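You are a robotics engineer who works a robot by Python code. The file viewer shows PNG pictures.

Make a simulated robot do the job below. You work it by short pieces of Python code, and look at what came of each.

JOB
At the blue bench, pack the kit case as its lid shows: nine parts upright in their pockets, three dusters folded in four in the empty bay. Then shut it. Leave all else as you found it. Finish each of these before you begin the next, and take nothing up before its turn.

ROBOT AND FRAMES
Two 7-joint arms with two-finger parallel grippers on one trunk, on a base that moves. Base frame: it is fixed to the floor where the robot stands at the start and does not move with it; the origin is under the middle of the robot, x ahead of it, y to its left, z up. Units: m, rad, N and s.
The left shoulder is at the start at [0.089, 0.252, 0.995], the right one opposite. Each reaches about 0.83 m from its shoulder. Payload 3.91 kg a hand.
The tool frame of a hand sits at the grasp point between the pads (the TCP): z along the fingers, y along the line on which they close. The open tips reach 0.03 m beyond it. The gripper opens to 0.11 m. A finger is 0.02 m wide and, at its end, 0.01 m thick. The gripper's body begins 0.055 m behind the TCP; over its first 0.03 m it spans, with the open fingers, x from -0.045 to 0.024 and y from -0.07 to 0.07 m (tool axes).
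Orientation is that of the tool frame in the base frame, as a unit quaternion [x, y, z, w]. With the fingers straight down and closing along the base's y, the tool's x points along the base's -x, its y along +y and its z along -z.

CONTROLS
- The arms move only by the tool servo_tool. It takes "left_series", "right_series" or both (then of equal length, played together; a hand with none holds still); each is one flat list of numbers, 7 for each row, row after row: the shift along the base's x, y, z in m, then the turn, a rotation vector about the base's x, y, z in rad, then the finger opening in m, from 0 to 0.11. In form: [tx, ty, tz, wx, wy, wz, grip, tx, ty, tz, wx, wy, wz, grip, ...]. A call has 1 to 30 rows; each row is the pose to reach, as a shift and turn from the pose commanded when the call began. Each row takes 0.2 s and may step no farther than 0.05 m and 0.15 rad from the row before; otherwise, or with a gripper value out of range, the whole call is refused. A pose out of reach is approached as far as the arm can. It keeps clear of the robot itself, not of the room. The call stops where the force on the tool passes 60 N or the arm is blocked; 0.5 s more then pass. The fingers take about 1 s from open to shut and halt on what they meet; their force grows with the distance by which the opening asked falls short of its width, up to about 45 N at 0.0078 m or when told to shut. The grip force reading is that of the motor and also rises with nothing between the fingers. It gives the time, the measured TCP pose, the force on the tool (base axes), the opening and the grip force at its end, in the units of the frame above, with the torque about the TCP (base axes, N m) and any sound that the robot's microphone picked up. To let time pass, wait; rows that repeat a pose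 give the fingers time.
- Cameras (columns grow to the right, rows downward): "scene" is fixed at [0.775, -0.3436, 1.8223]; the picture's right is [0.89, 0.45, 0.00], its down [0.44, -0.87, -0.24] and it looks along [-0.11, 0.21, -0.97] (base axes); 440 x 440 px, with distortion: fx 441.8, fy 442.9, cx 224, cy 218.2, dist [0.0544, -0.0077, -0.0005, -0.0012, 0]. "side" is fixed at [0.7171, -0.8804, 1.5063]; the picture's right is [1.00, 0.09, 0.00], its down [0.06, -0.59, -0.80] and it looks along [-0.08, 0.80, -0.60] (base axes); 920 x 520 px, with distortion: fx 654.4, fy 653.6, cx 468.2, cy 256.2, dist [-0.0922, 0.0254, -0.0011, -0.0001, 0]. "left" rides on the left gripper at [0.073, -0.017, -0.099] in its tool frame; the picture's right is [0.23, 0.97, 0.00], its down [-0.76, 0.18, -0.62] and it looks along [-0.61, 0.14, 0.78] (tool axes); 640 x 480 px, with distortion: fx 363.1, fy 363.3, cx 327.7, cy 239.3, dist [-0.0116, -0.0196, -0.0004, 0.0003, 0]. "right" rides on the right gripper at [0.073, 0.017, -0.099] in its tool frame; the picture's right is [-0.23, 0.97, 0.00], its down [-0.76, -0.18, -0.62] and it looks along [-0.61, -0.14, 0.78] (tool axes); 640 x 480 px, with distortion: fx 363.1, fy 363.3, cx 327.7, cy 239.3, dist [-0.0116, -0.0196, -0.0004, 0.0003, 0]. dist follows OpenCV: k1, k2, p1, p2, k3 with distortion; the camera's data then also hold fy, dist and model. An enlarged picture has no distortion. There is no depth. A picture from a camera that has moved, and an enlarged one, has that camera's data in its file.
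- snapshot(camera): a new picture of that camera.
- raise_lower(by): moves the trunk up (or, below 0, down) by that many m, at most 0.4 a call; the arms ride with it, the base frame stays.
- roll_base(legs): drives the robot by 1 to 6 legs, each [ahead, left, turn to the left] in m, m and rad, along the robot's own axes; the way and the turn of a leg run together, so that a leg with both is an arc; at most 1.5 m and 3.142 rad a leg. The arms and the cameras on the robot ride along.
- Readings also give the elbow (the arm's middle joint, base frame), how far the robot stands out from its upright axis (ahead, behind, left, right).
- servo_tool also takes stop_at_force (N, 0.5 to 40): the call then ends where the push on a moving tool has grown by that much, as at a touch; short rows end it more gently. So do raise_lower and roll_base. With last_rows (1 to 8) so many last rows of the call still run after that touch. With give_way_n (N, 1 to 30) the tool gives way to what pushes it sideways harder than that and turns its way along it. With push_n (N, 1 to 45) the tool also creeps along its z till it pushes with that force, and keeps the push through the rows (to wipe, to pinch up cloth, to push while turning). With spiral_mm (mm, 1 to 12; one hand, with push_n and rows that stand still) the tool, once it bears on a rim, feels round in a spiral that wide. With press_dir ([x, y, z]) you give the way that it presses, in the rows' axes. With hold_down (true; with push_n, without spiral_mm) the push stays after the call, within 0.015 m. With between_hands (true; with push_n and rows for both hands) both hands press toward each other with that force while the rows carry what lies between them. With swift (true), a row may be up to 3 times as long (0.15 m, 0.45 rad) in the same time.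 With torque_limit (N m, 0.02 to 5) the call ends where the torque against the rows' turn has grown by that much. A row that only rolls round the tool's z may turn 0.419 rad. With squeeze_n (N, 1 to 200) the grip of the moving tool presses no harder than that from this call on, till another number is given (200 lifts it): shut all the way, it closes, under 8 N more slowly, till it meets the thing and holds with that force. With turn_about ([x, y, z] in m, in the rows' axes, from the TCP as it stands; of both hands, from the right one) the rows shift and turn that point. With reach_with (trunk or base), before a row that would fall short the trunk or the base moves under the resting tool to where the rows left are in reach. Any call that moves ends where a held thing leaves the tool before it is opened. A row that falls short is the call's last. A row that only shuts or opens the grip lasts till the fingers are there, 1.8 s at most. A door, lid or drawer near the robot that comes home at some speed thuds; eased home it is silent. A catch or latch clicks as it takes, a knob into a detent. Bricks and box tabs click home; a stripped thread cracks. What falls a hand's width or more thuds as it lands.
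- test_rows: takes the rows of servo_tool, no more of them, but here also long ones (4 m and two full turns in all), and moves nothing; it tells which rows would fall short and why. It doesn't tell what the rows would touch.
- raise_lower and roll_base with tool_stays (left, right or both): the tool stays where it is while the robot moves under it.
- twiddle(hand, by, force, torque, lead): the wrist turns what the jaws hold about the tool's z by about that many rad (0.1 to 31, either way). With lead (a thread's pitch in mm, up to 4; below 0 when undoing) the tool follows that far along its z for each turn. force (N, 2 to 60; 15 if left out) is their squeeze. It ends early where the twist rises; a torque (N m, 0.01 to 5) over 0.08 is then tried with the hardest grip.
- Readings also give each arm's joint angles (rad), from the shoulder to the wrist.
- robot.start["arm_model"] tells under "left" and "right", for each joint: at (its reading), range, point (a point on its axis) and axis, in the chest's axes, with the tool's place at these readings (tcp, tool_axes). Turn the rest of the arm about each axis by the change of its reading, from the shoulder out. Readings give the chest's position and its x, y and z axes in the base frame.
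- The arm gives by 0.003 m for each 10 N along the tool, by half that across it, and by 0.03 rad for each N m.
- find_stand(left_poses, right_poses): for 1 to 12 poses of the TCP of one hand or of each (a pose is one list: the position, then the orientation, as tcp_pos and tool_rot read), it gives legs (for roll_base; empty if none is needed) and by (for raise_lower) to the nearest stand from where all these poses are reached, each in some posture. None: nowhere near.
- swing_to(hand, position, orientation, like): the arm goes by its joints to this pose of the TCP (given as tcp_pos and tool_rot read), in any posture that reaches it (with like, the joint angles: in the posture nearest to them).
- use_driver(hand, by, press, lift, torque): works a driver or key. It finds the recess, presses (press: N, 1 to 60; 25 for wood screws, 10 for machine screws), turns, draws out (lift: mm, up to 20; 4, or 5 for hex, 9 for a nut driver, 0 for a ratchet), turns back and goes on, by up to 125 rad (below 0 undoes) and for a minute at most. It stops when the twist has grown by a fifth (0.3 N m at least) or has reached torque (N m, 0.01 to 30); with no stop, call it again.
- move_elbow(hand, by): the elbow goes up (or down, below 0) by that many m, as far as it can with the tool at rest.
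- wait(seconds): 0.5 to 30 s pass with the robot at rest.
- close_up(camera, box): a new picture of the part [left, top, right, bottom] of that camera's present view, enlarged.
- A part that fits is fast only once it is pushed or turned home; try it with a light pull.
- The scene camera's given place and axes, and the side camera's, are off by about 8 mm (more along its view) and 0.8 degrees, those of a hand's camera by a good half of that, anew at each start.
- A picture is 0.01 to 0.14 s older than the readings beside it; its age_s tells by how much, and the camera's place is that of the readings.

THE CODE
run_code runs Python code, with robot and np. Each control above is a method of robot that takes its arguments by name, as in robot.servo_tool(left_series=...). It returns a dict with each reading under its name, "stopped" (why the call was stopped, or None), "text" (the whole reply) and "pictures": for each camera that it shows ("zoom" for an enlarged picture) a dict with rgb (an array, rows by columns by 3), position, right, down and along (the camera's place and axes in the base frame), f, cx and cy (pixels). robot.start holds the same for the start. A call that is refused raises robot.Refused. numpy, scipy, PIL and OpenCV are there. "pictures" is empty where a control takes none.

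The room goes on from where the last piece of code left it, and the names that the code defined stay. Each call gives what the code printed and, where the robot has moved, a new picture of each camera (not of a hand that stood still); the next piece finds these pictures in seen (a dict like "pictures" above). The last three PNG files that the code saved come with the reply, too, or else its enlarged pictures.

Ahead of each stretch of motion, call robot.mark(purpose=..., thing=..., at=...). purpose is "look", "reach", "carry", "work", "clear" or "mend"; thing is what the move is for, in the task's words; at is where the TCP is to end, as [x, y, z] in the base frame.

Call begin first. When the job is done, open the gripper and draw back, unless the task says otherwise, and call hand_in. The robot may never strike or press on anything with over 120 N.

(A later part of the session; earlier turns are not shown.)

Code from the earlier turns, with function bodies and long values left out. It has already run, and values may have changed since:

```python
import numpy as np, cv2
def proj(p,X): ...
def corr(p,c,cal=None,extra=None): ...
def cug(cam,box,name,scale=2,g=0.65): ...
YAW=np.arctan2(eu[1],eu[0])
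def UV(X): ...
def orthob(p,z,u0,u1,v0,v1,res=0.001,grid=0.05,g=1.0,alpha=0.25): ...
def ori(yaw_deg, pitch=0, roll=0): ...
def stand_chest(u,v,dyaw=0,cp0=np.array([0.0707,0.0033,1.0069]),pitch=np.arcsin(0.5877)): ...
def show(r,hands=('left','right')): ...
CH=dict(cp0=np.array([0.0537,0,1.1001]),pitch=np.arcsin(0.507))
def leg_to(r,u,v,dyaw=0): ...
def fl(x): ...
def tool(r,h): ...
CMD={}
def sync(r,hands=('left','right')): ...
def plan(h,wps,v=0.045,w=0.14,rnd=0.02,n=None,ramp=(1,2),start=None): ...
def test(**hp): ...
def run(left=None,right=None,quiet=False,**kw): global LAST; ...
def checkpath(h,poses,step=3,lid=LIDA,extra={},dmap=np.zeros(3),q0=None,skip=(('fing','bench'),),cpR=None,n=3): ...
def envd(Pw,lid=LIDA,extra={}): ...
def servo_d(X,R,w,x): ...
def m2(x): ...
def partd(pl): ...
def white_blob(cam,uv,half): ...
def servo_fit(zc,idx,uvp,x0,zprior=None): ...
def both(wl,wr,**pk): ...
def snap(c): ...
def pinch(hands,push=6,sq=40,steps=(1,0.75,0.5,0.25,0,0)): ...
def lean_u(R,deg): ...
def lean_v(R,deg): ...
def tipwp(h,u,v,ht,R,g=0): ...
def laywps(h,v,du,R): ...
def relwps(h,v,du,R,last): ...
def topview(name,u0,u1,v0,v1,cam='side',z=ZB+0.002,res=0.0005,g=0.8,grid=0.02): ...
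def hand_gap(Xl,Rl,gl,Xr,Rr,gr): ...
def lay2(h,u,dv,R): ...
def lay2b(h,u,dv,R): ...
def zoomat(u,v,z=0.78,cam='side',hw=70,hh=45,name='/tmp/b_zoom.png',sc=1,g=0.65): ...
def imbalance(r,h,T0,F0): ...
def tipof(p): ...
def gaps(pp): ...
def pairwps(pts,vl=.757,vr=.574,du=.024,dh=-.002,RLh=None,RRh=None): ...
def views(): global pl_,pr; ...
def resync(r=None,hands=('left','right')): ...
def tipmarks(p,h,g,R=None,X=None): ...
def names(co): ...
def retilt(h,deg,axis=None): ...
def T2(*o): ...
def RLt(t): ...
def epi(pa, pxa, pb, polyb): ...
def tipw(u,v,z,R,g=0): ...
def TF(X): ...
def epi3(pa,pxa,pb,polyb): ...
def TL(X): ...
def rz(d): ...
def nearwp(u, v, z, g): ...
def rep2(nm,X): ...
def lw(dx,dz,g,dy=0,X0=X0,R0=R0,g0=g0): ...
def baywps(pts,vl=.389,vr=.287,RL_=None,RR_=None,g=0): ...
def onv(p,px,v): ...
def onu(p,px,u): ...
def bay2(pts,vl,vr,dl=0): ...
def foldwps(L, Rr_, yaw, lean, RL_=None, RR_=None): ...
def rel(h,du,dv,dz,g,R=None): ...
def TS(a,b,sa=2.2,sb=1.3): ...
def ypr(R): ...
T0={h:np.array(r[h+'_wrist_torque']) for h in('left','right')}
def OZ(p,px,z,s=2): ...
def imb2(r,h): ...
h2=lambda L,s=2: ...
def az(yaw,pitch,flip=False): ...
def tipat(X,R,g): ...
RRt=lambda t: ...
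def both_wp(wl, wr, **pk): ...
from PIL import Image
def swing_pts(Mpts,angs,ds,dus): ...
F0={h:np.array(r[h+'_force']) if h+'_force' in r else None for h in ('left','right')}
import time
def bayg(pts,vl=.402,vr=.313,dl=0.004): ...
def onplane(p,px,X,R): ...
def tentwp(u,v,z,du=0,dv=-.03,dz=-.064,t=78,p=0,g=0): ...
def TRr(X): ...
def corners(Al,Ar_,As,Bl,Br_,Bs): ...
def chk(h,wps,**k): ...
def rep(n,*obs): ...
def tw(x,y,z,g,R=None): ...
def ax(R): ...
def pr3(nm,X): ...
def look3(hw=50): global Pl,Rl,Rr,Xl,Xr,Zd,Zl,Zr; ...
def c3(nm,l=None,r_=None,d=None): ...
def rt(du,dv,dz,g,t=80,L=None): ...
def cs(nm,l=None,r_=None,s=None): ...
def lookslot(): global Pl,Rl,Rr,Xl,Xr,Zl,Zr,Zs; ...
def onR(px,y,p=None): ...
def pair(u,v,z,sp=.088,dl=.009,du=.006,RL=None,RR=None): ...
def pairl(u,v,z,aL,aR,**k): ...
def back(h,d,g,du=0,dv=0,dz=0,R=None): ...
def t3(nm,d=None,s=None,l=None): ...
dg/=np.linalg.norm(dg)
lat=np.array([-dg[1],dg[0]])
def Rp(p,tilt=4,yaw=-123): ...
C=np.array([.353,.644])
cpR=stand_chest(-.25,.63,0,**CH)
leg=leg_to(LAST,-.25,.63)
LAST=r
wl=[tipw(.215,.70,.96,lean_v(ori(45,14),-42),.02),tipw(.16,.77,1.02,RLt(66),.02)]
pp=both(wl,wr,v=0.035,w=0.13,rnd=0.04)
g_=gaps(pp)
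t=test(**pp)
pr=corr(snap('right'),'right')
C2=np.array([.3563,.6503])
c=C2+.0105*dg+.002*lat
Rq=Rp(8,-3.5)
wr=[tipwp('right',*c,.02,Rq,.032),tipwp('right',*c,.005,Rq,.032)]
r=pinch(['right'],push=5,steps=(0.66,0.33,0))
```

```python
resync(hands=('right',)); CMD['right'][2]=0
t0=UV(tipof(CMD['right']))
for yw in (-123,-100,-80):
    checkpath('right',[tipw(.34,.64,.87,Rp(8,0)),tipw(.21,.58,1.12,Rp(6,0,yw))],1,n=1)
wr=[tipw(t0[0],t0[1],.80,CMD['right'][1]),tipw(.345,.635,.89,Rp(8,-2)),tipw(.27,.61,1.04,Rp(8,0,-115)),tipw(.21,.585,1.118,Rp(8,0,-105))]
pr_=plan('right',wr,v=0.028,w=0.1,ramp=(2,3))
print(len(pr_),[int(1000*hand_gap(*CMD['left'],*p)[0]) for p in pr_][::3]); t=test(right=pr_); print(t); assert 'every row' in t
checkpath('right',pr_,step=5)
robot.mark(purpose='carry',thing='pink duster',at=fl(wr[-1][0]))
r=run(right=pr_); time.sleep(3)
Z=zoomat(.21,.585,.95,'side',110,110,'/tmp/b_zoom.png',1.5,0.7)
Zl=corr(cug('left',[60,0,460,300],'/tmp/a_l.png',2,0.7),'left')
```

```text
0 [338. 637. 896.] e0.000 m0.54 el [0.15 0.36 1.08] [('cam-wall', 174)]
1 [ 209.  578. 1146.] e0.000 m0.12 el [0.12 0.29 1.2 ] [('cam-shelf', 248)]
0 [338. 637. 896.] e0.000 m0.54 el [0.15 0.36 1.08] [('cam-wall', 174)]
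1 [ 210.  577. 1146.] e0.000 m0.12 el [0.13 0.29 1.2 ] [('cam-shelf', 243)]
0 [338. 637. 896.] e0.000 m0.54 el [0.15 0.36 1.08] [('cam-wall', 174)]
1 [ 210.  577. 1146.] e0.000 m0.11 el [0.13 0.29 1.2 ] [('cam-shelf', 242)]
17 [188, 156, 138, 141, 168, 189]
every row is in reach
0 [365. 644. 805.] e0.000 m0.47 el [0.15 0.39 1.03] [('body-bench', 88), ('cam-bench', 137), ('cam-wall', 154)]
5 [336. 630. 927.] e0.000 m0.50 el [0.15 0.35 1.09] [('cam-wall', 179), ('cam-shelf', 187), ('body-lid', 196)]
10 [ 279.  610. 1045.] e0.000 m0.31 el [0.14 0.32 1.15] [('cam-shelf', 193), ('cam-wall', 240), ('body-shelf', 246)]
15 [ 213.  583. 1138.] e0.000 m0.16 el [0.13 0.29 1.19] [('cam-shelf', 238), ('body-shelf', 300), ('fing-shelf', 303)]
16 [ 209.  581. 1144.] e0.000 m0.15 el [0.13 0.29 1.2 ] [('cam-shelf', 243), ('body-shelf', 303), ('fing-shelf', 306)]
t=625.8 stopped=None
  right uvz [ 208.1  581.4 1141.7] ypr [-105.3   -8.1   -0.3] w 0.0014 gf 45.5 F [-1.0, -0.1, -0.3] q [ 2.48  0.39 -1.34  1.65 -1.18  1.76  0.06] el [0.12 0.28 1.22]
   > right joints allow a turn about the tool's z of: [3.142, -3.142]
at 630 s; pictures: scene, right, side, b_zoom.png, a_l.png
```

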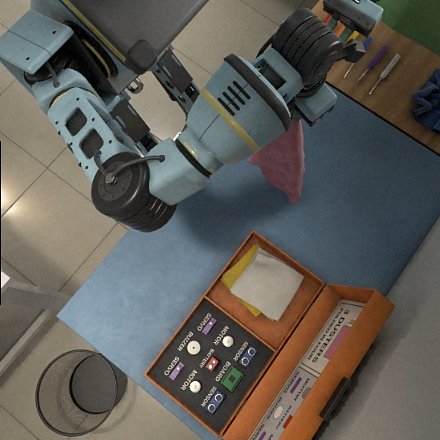

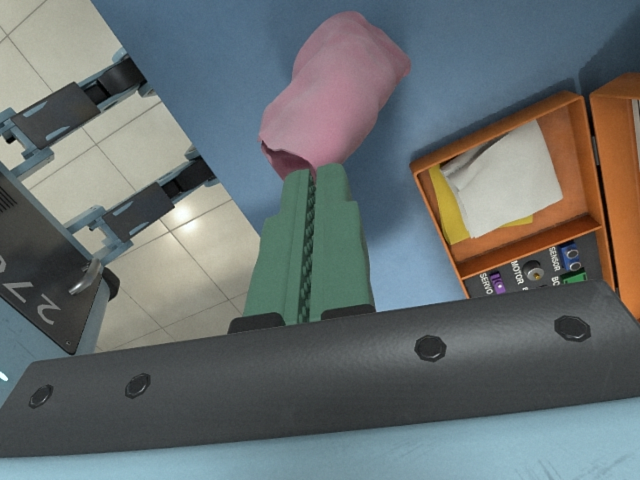

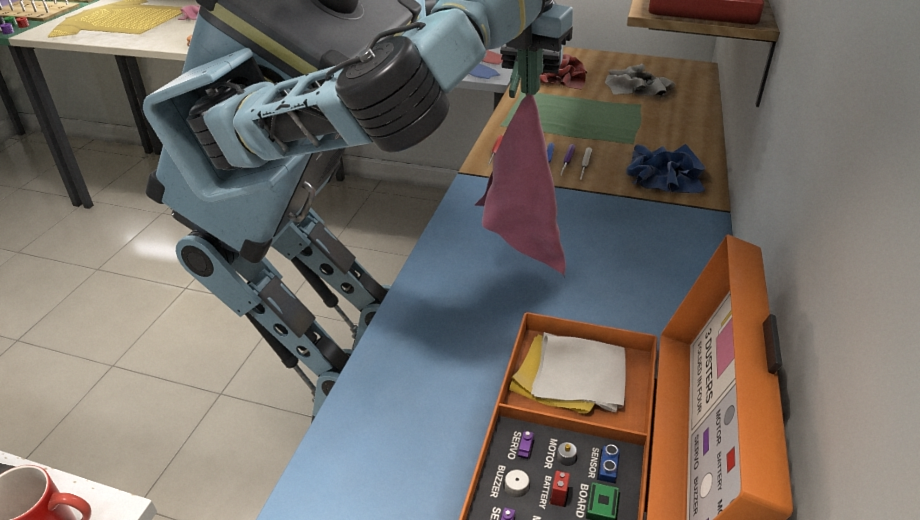

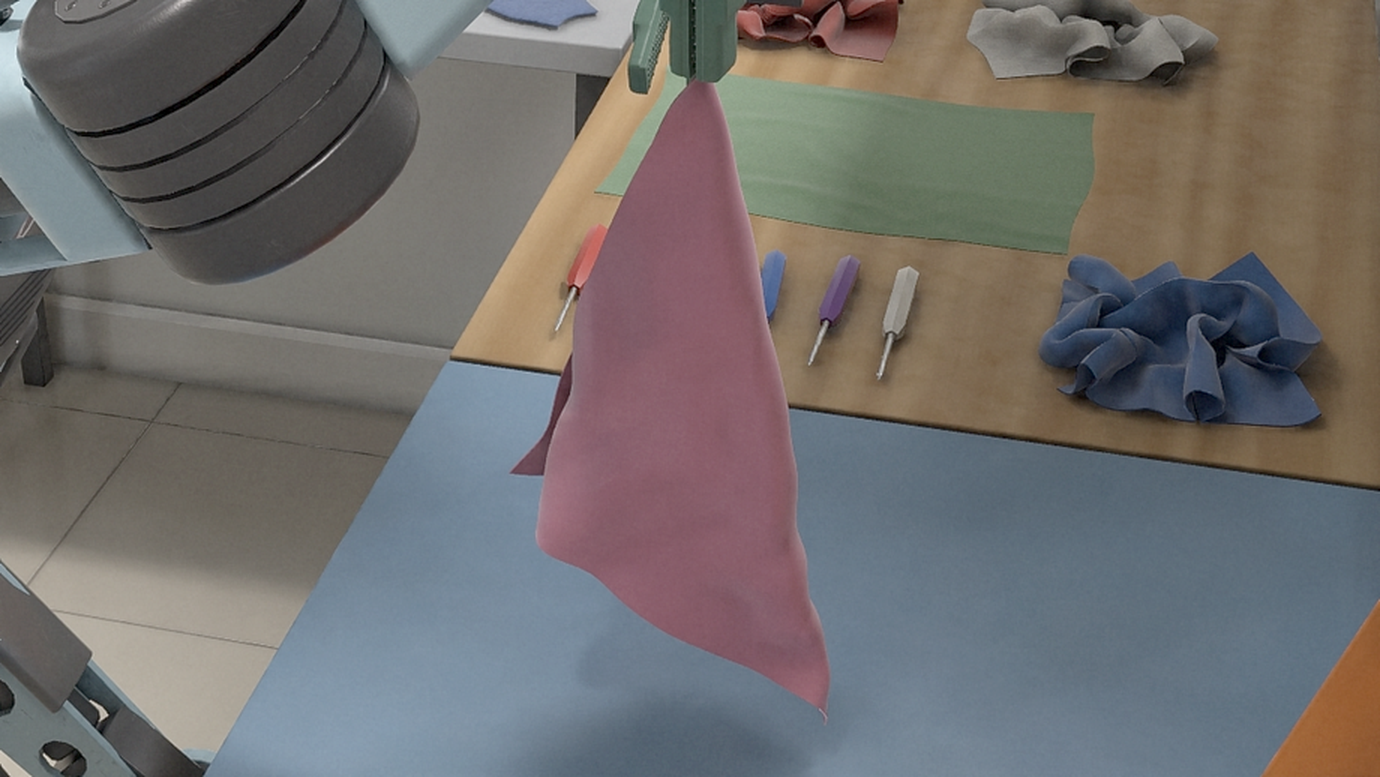

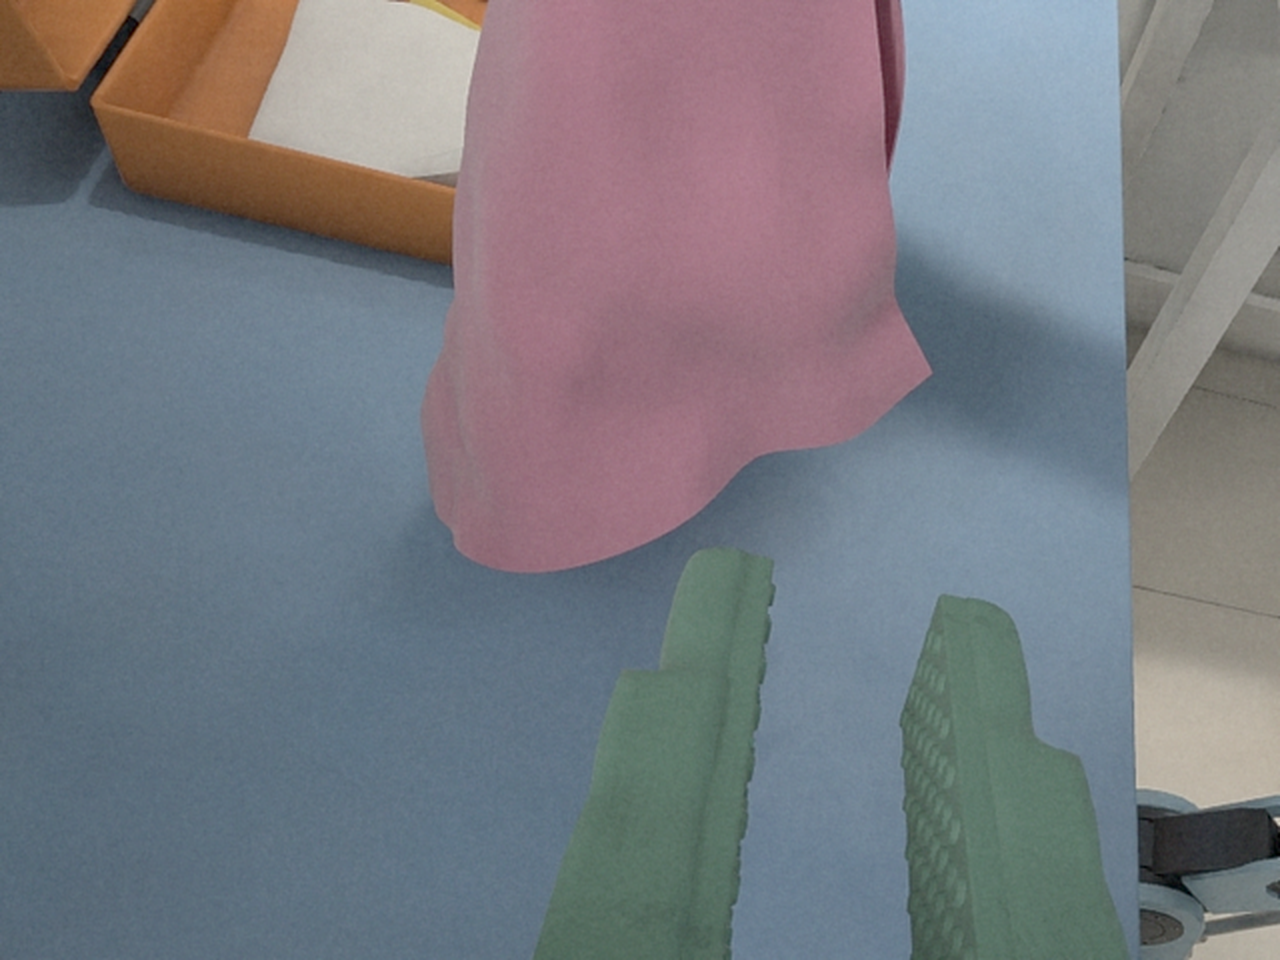

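```python
Xl,Rl=tool(LAST,'left'); Xr,Rr=tool(LAST,'right')
Zr=corr(cug('right',[240,90,360,200],'/tmp/b_r.png',2,0.7),'right')
Zl=corr(cug('left',[260,0,400,130],'/tmp/a_l.png',2,0.7),'left')
Zd=zoomat(.20,.585,1.07,'side',40,40,'/tmp/c_d.png',1.3,0.7)
```

```text
at 630 s; pictures: b_r.png, a_l.png, c_d.png
```

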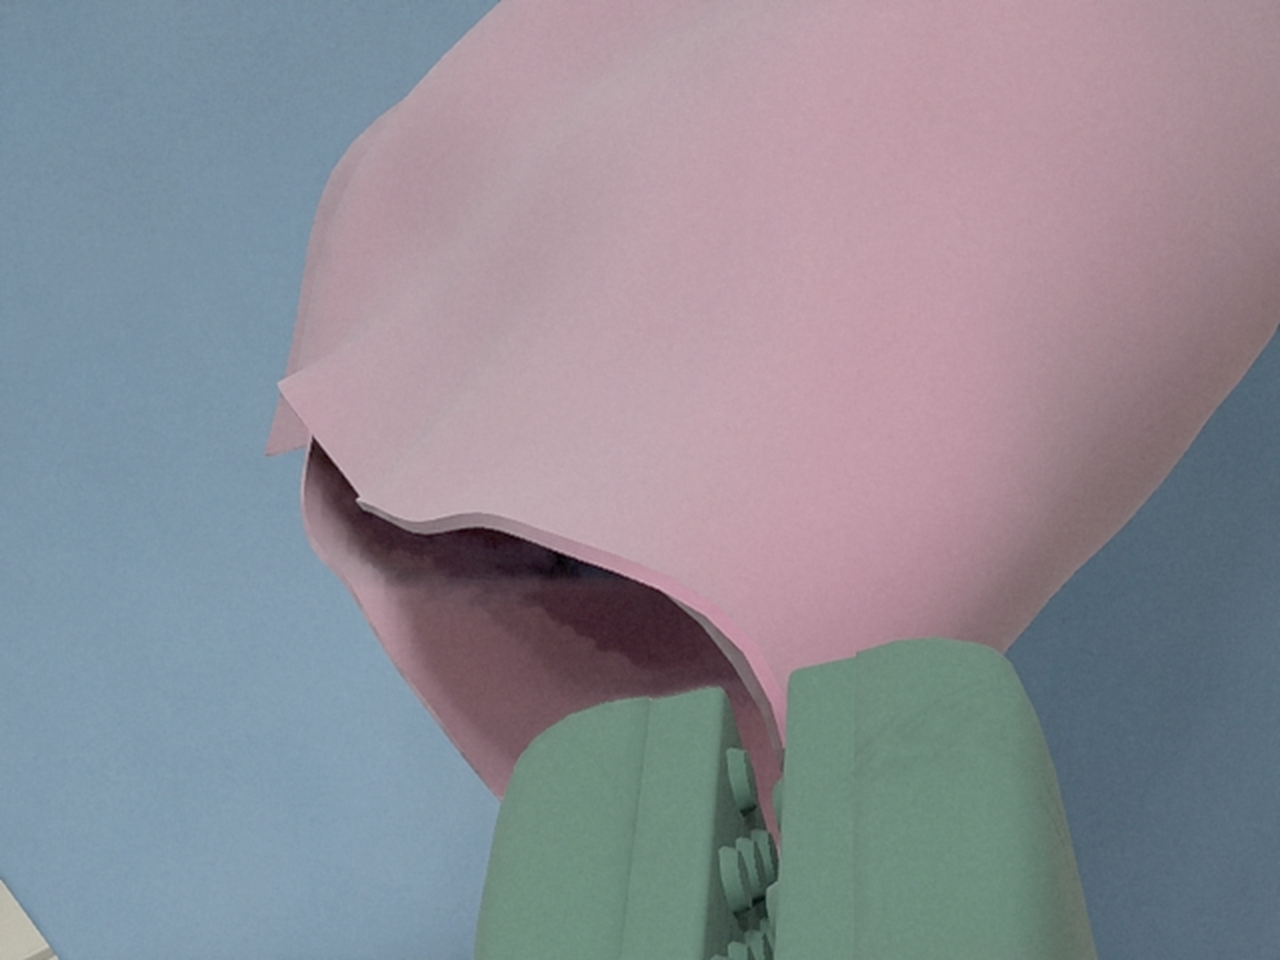

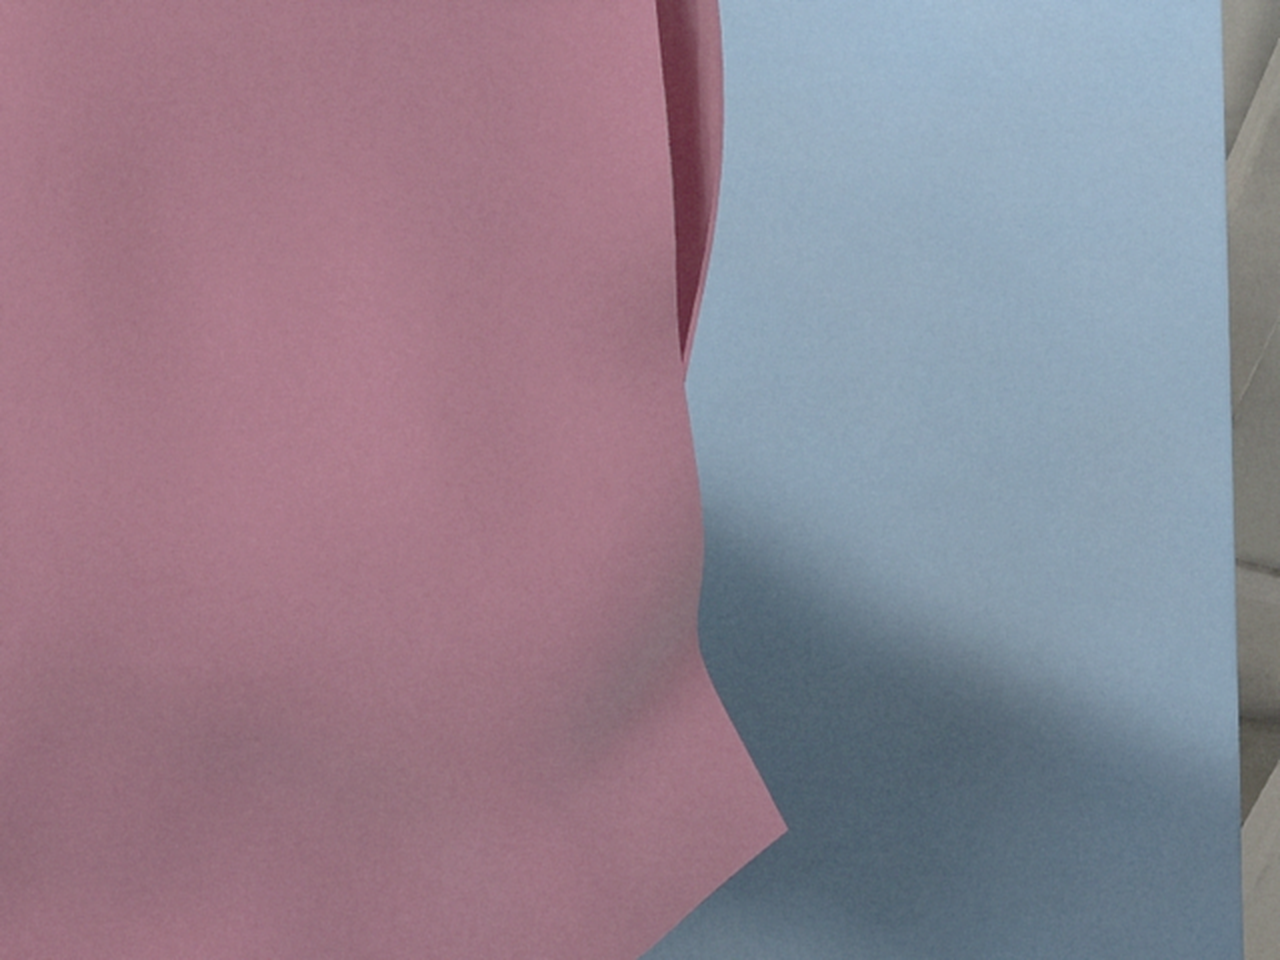

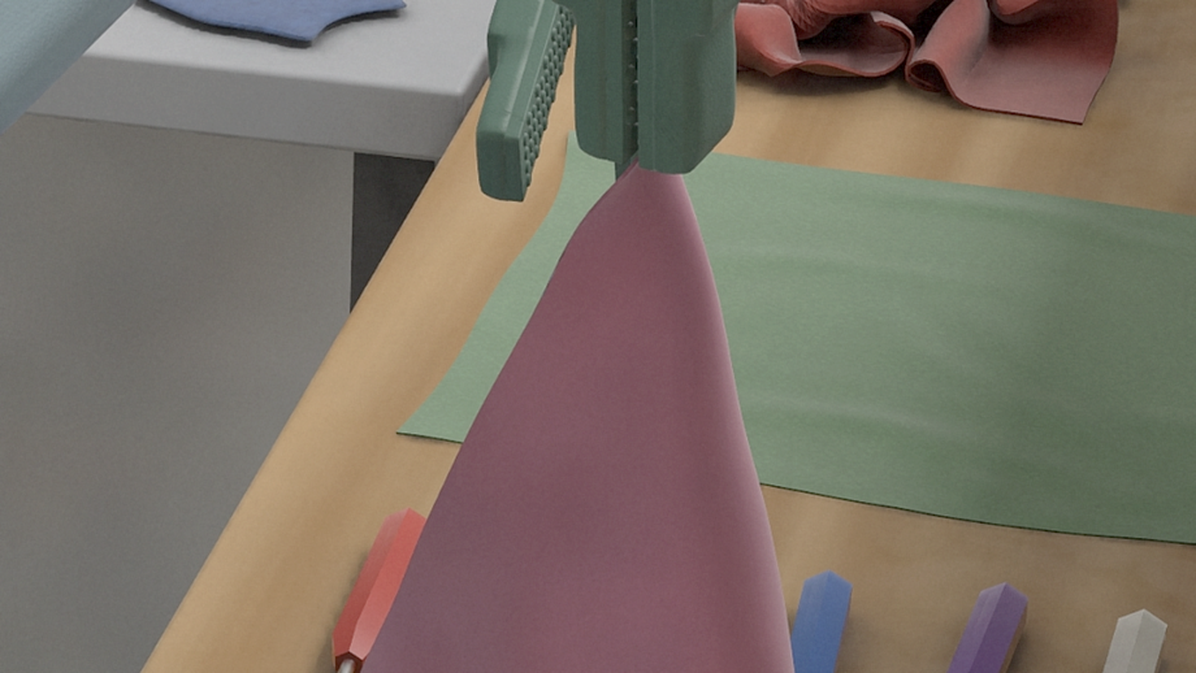

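```python
wr=[tipw(.205,.565,1.118,Rp(7,0,-183))]; wl=[tipw(.178,.705,1.03,RLt(80),.018)]
pp=both(wl,wr,v=0.02,w=0.11,ramp=(2,4))
g_=gaps(pp); print(len(pp['left']),g_[::3]); t=test(**pp); print(t); assert 'every row' in t
checkpath('left',pp['left'],step=40); checkpath('right',pp['right'],step=7)
robot.mark(purpose='reach',thing='middle of the pink duster\'s edge',at=fl(wl[-1][0]))
r=run(**pp); time.sleep(3)
Xl,Rl=tool(LAST,'left'); Xr,Rr=tool(LAST,'right')
Z=zoomat(.20,.57,.97,'side',95,95,'/tmp/c_d.png',1.5,0.7)
Zl=corr(cug('left',[160,0,480,240],'/tmp/a_l.png',2,0.7),'left')
Zr=corr(cug('right',[220,50,420,200],'/tmp/b_r.png',2,0.7),'right')
```

```text
15 [(191, 213), (180, 202), (169, 190), (161, 179), (152, 170)]
every row is in reach
0 [ 161.  792. 1031.] e0.000 m0.32 el [-0.05  1.19  1.07] [('body-shelf', 107), ('wrist-shelf', 115), ('cam-shelf', 128)]
14 [ 178.  731. 1035.] e0.000 m0.36 el [-0.    1.17  1.04] [('wrist-shelf', 104), ('body-shelf', 106), ('cam-shelf', 118)]
0 [ 209.  581. 1144.] e0.000 m0.24 el [0.11 0.28 1.22] [('cam-shelf', 244), ('body-shelf', 305), ('fing-shelf', 307)]
7 [ 205.  572. 1144.] e0.000 m0.29 el [0.1  0.27 1.25] [('cam-shelf', 284), ('body-shelf', 286), ('cam-wall', 293)]
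14 [ 202.  565. 1144.] e0.000 m0.29 el [0.09 0.28 1.27] [('body-shelf', 279), ('cam-wall', 297), ('upper-bench', 317)]
t=633.5 stopped=None
  left uvz [ 178.2  730.7 1034.5] ypr [ 90.3 -80.    0.1] w 0.0196 gf 0.0 F [-2.1, 0.2, 1.3] q [ 1.74  1.09 -1.24  2.15 -0.61  0.6  -1.12] el [-0.    1.17  1.04]
  right uvz [ 201.2  565.9 1141.3] ypr [176.9  -7.   -0.1] w 0.0014 gf 45.2 F [-1.0, 0.0, -0.1] q [ 2.66  0.4  -1.54  1.71 -1.14  1.71  1.4 ] el [0.09 0.28 1.26]
   > left joints allow a turn about the tool's z of: [2.269, -5.236] | right joints allow a turn about the tool's z of: [1.745, -4.363]
at 635 s; pictures: scene, right, left, side, c_d.png, a_l.png, b_r.png
```

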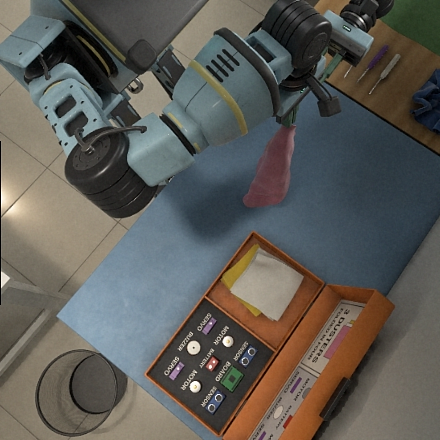

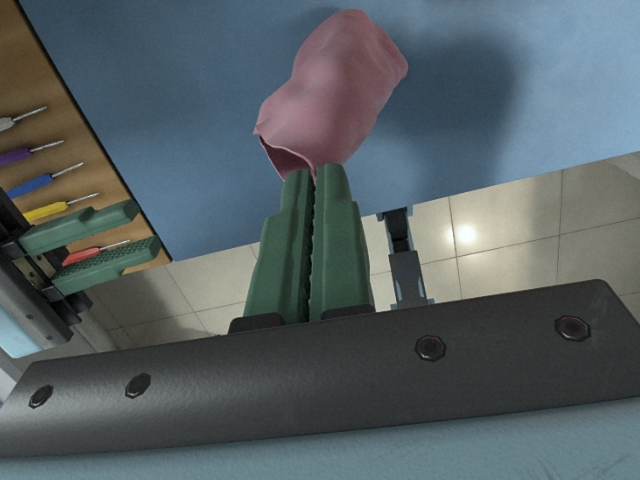

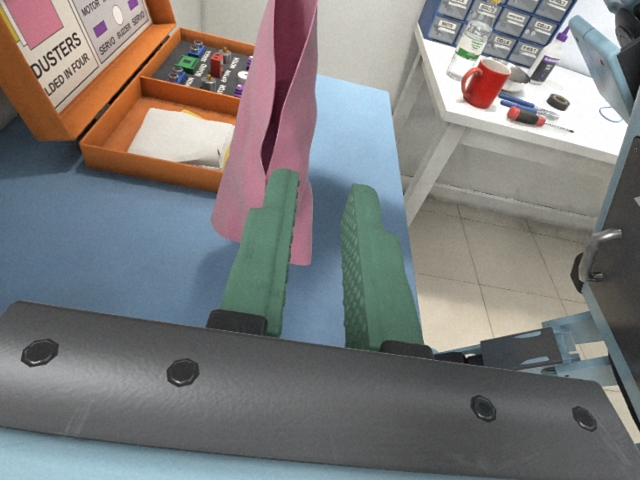

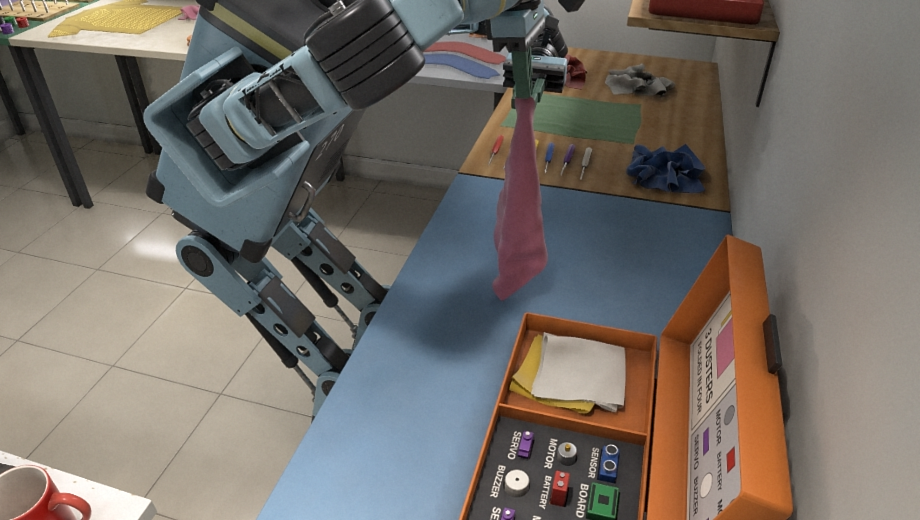

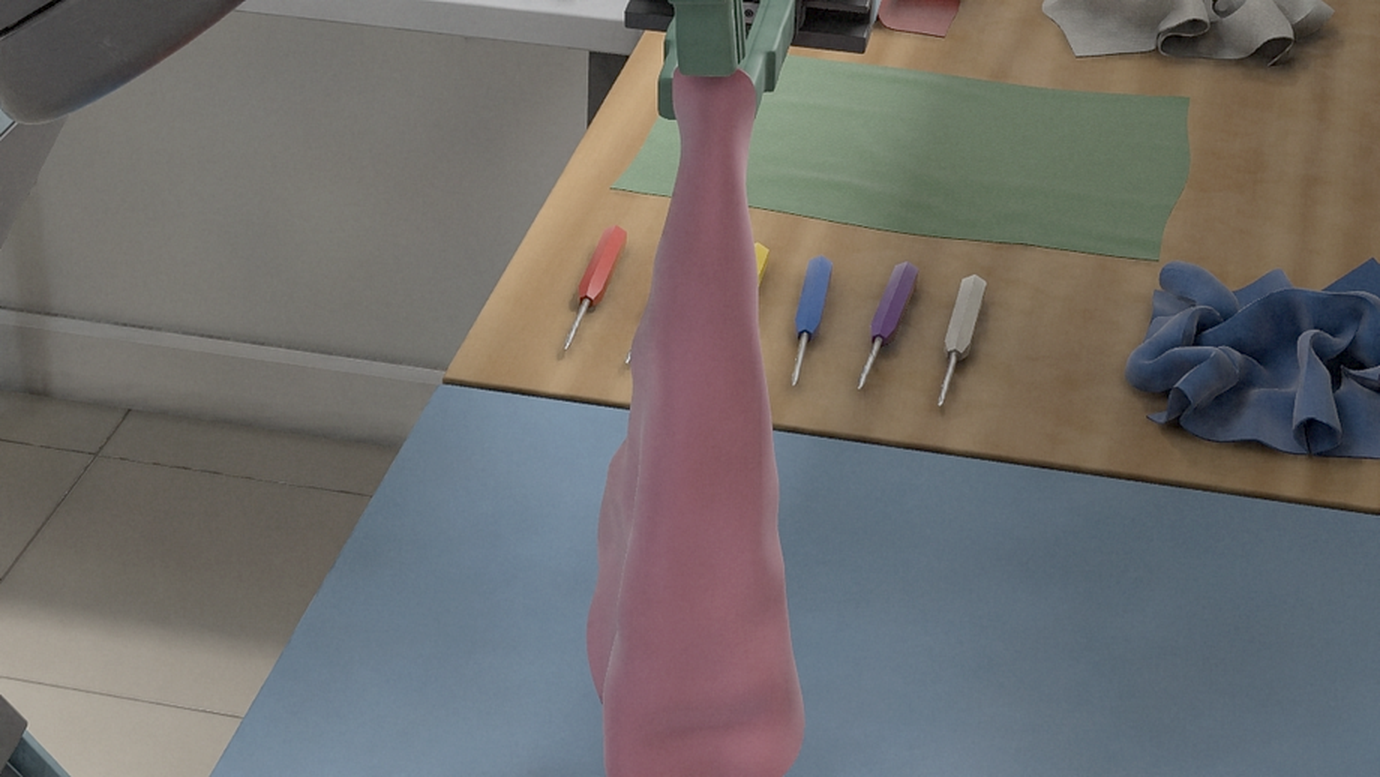

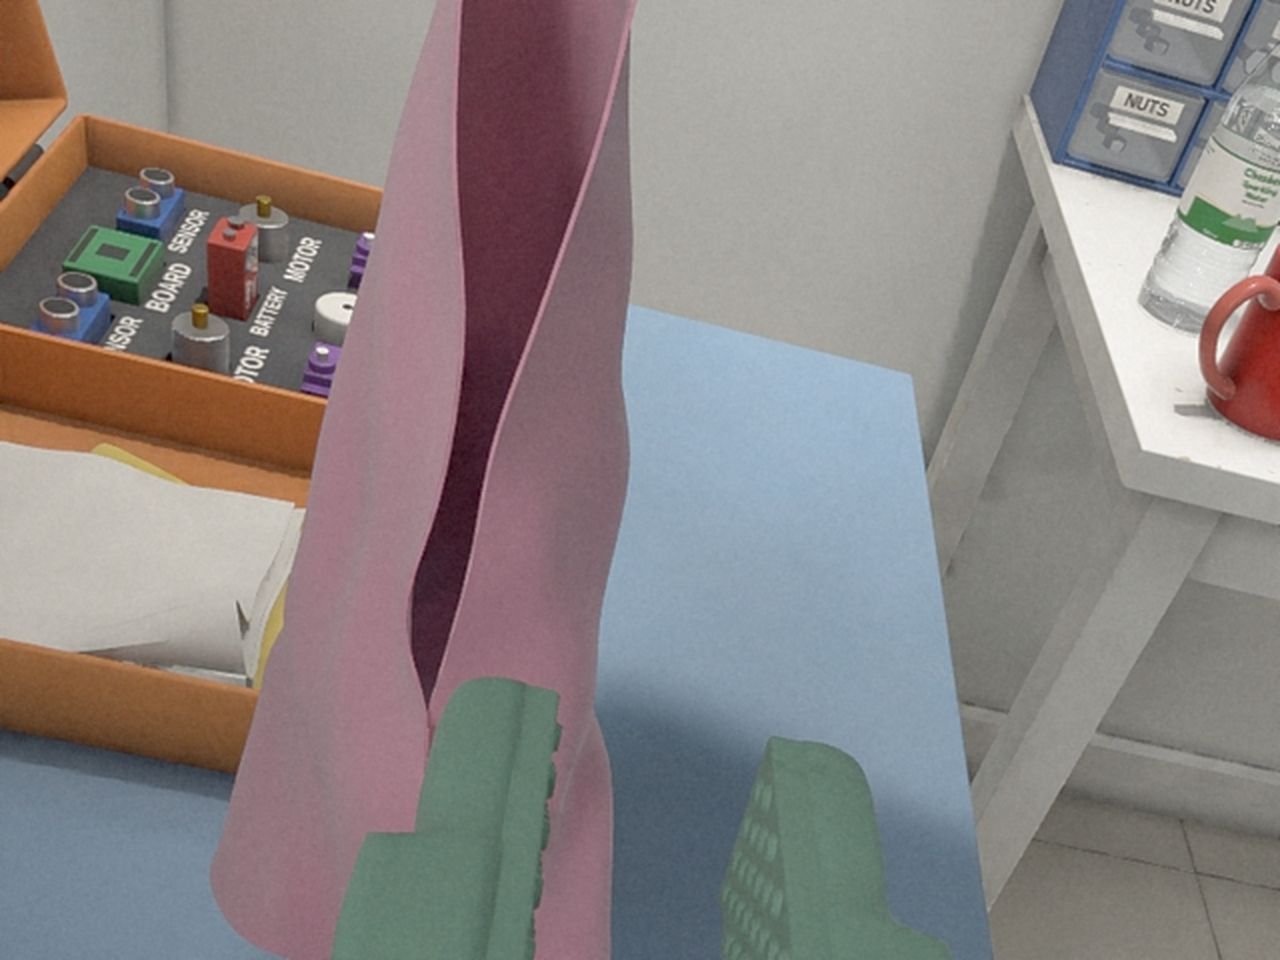

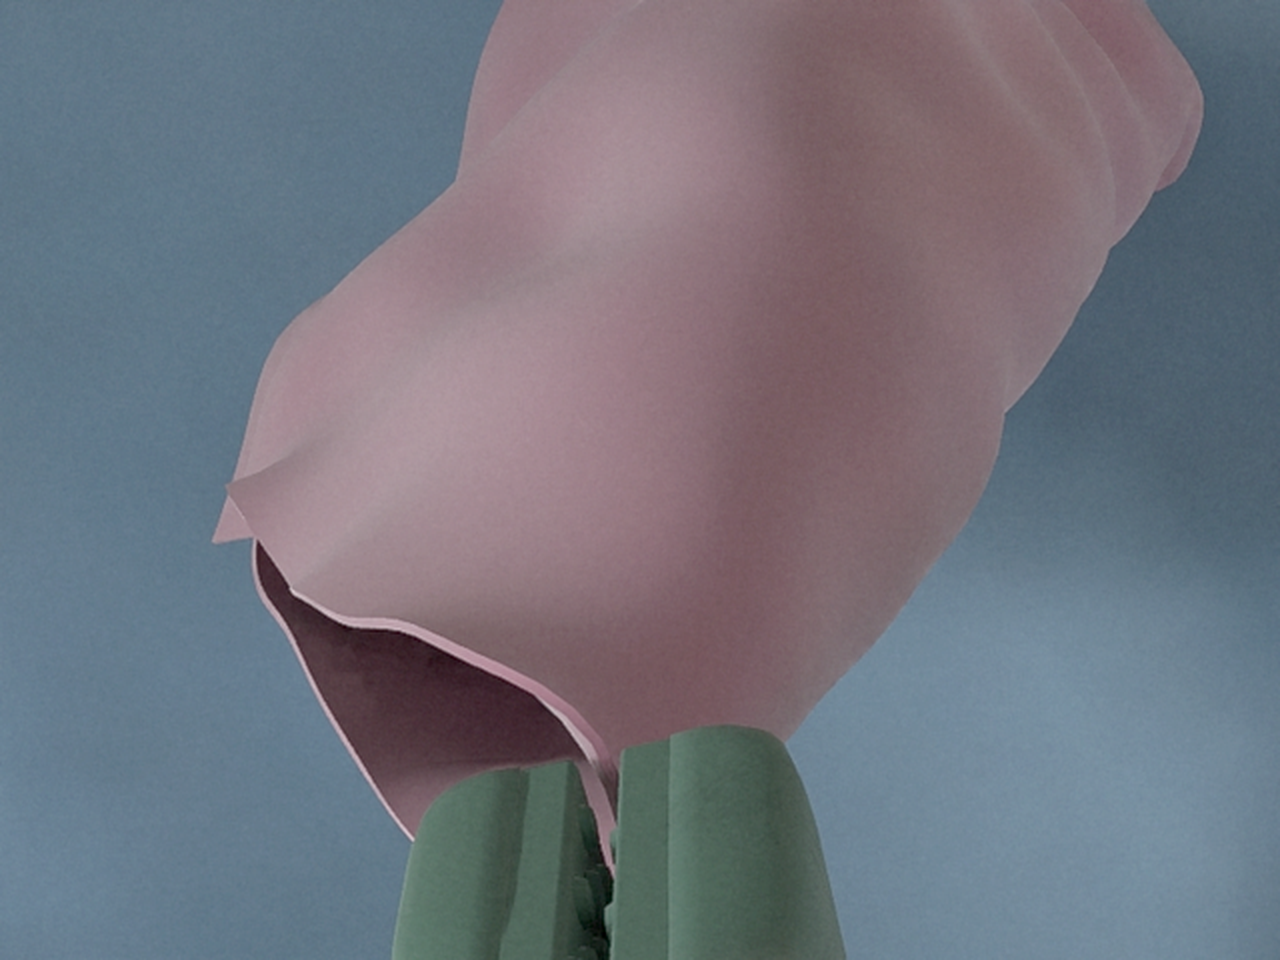

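```python
Pr=tipof((Xr,Rr))
e2R=h2([(470,920),(415,842),(370,770),(325,700),(295,640),(265,600),(254,570),(258,540),(250,520)])
e1R=h2([(612,860),(595,770),(545,700),(480,665),(400,626),(345,622),(295,592),(260,540),(226,488)])
def rel_(X): return np.round((UV(X)-UV(Pr))*1000)
for p in h2([(636,0),(600,130),(560,260),(515,385),(490,450),(478,530),(455,620),(430,720)]):
    X=epi3(Zl,p,Zr,e2R); print('E2',rel_(X),round(1000*np.linalg.norm(X-Pr)),np.round(proj(Zr,[X])[0]*2))
for p in h2([(461,0),(458,150),(464,320),(448,460),(415,580),(412,650),(430,720)]):
    X=epi3(Zl,p,Zr,e1R); print('E1',rel_(X),round(1000*np.linalg.norm(X-Pr)),np.round(proj(Zr,[X])[0]*2))
Zs=zoomat(.20,.59,.98,'scene',42,42,'/tmp/c_s.png',2,0.7)
Zl2=corr(cug('left',[200,110,340,280],'/tmp/a_l.png',2,0.7),'left')
```

```text
E2 [-11.  25. -47.] 55 [418. 846.]
E2 [ -9.  31. -62.] 70 [376. 779.]
E2 [ -7.  37. -78.] 87 [333. 712.]
E2 [ -3.  43. -95.] 104 [294. 639.]
E2 [  -1.   47. -104.] 114 [267. 603.]
E2 [  -2.   51. -116.] 126 [258. 580.]
E2 [  -0.   54. -131.] 142 [256. 535.]
E2 [  -0.   59. -148.] 159 [244. 508.]
E1 [ 12.  29. -52.] 60 [292. 588.]
E1 [  9.  34. -68.] 77 [281. 571.]
E1 [  5.  40. -89.] 97 [278. 566.]
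E1 [   5.   46. -107.] 117 [258. 536.]
E1 [   7.   53. -125.] 136 [226. 488.]
E1 [   5.   57. -136.] 148 [224. 484.]
E1 [   1.   60. -148.] 159 [232. 498.]
at 635 s; pictures: c_s.png, a_l.png
```

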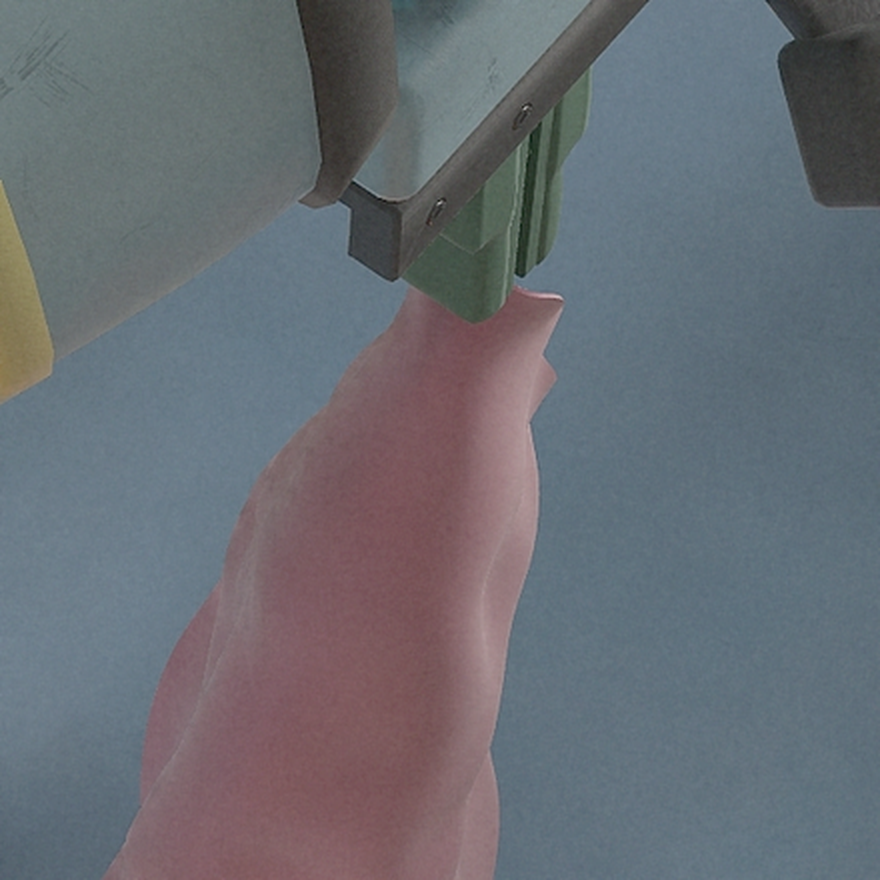

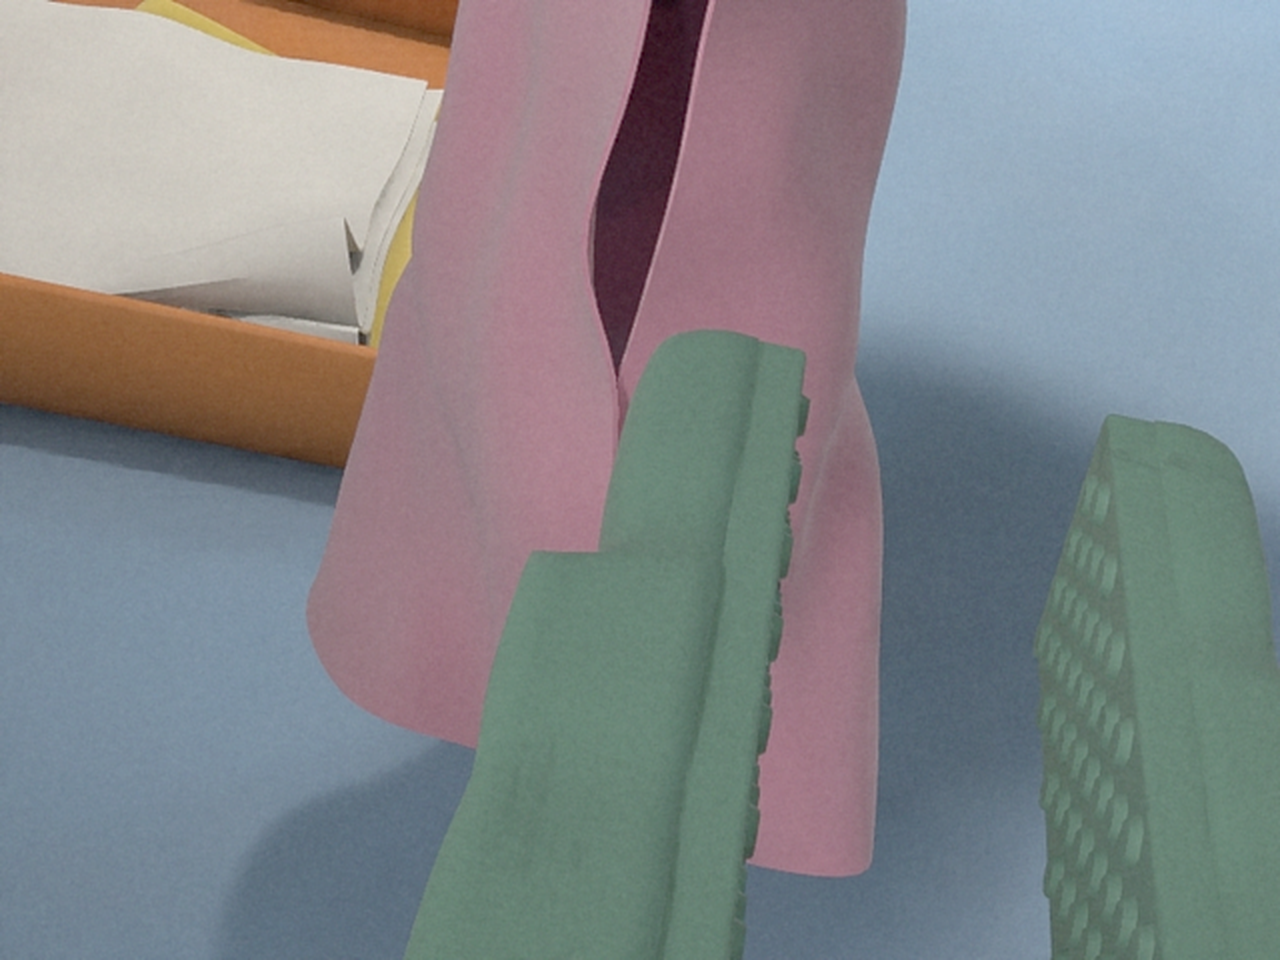

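```python
import inspect, linecache
ks=sorted([k for k in linecache.cache if k.startswith('code')],key=lambda k:int(k[4:]) if k[4:].isdigit() else -1)
print(ks[-5:])
show(LAST)
```

```text
['code404', 'code405', 'code406', 'code407', 'code408']
t=633.5 stopped=None
  left uvz [ 178.2  730.7 1034.5] ypr [ 90.3 -80.    0.1] w 0.0196 gf 0.0 F [-2.1, 0.2, 1.3] q [ 1.74  1.09 -1.24  2.15 -0.61  0.6  -1.12] el [-0.    1.17  1.04]
  right uvz [ 201.2  565.9 1141.3] ypr [176.9  -7.   -0.1] w 0.0014 gf 45.2 F [-1.0, 0.0, -0.1] q [ 2.66  0.4  -1.54  1.71 -1.14  1.71  1.4 ] el [0.09 0.28 1.26]
at 635 s; pictures: none, as the robot has not moved
```

```python
Xl,Rl=tool(LAST,'left'); Xr,Rr=tool(LAST,'right'); Pr=tipof((Xr,Rr))
Z=zoomat(.20,.58,.99,'side',95,95,'/tmp/c_d.png',1.5,0.7)
Zl=corr(cug('left',[160,0,480,240],'/tmp/a_l.png',2,0.7),'left')
Zr=corr(cug('right',[220,50,420,200],'/tmp/b_r.png',2,0.7),'right')
print(np.round(UV(Pr)*1000,1), ax(Rl), ax(Rr))
```

```text
[ 204.4  565.7 1115.2] [[0.0, -0.17, 0.98], [-1.0, -0.0, 0.0], [0.0, -0.98, -0.17]] [[0.99, -0.05, 0.12], [-0.05, -1.0, -0.0], [0.12, -0.0, -0.99]]
at 635 s; pictures: c_d.png, a_l.png, b_r.png
```

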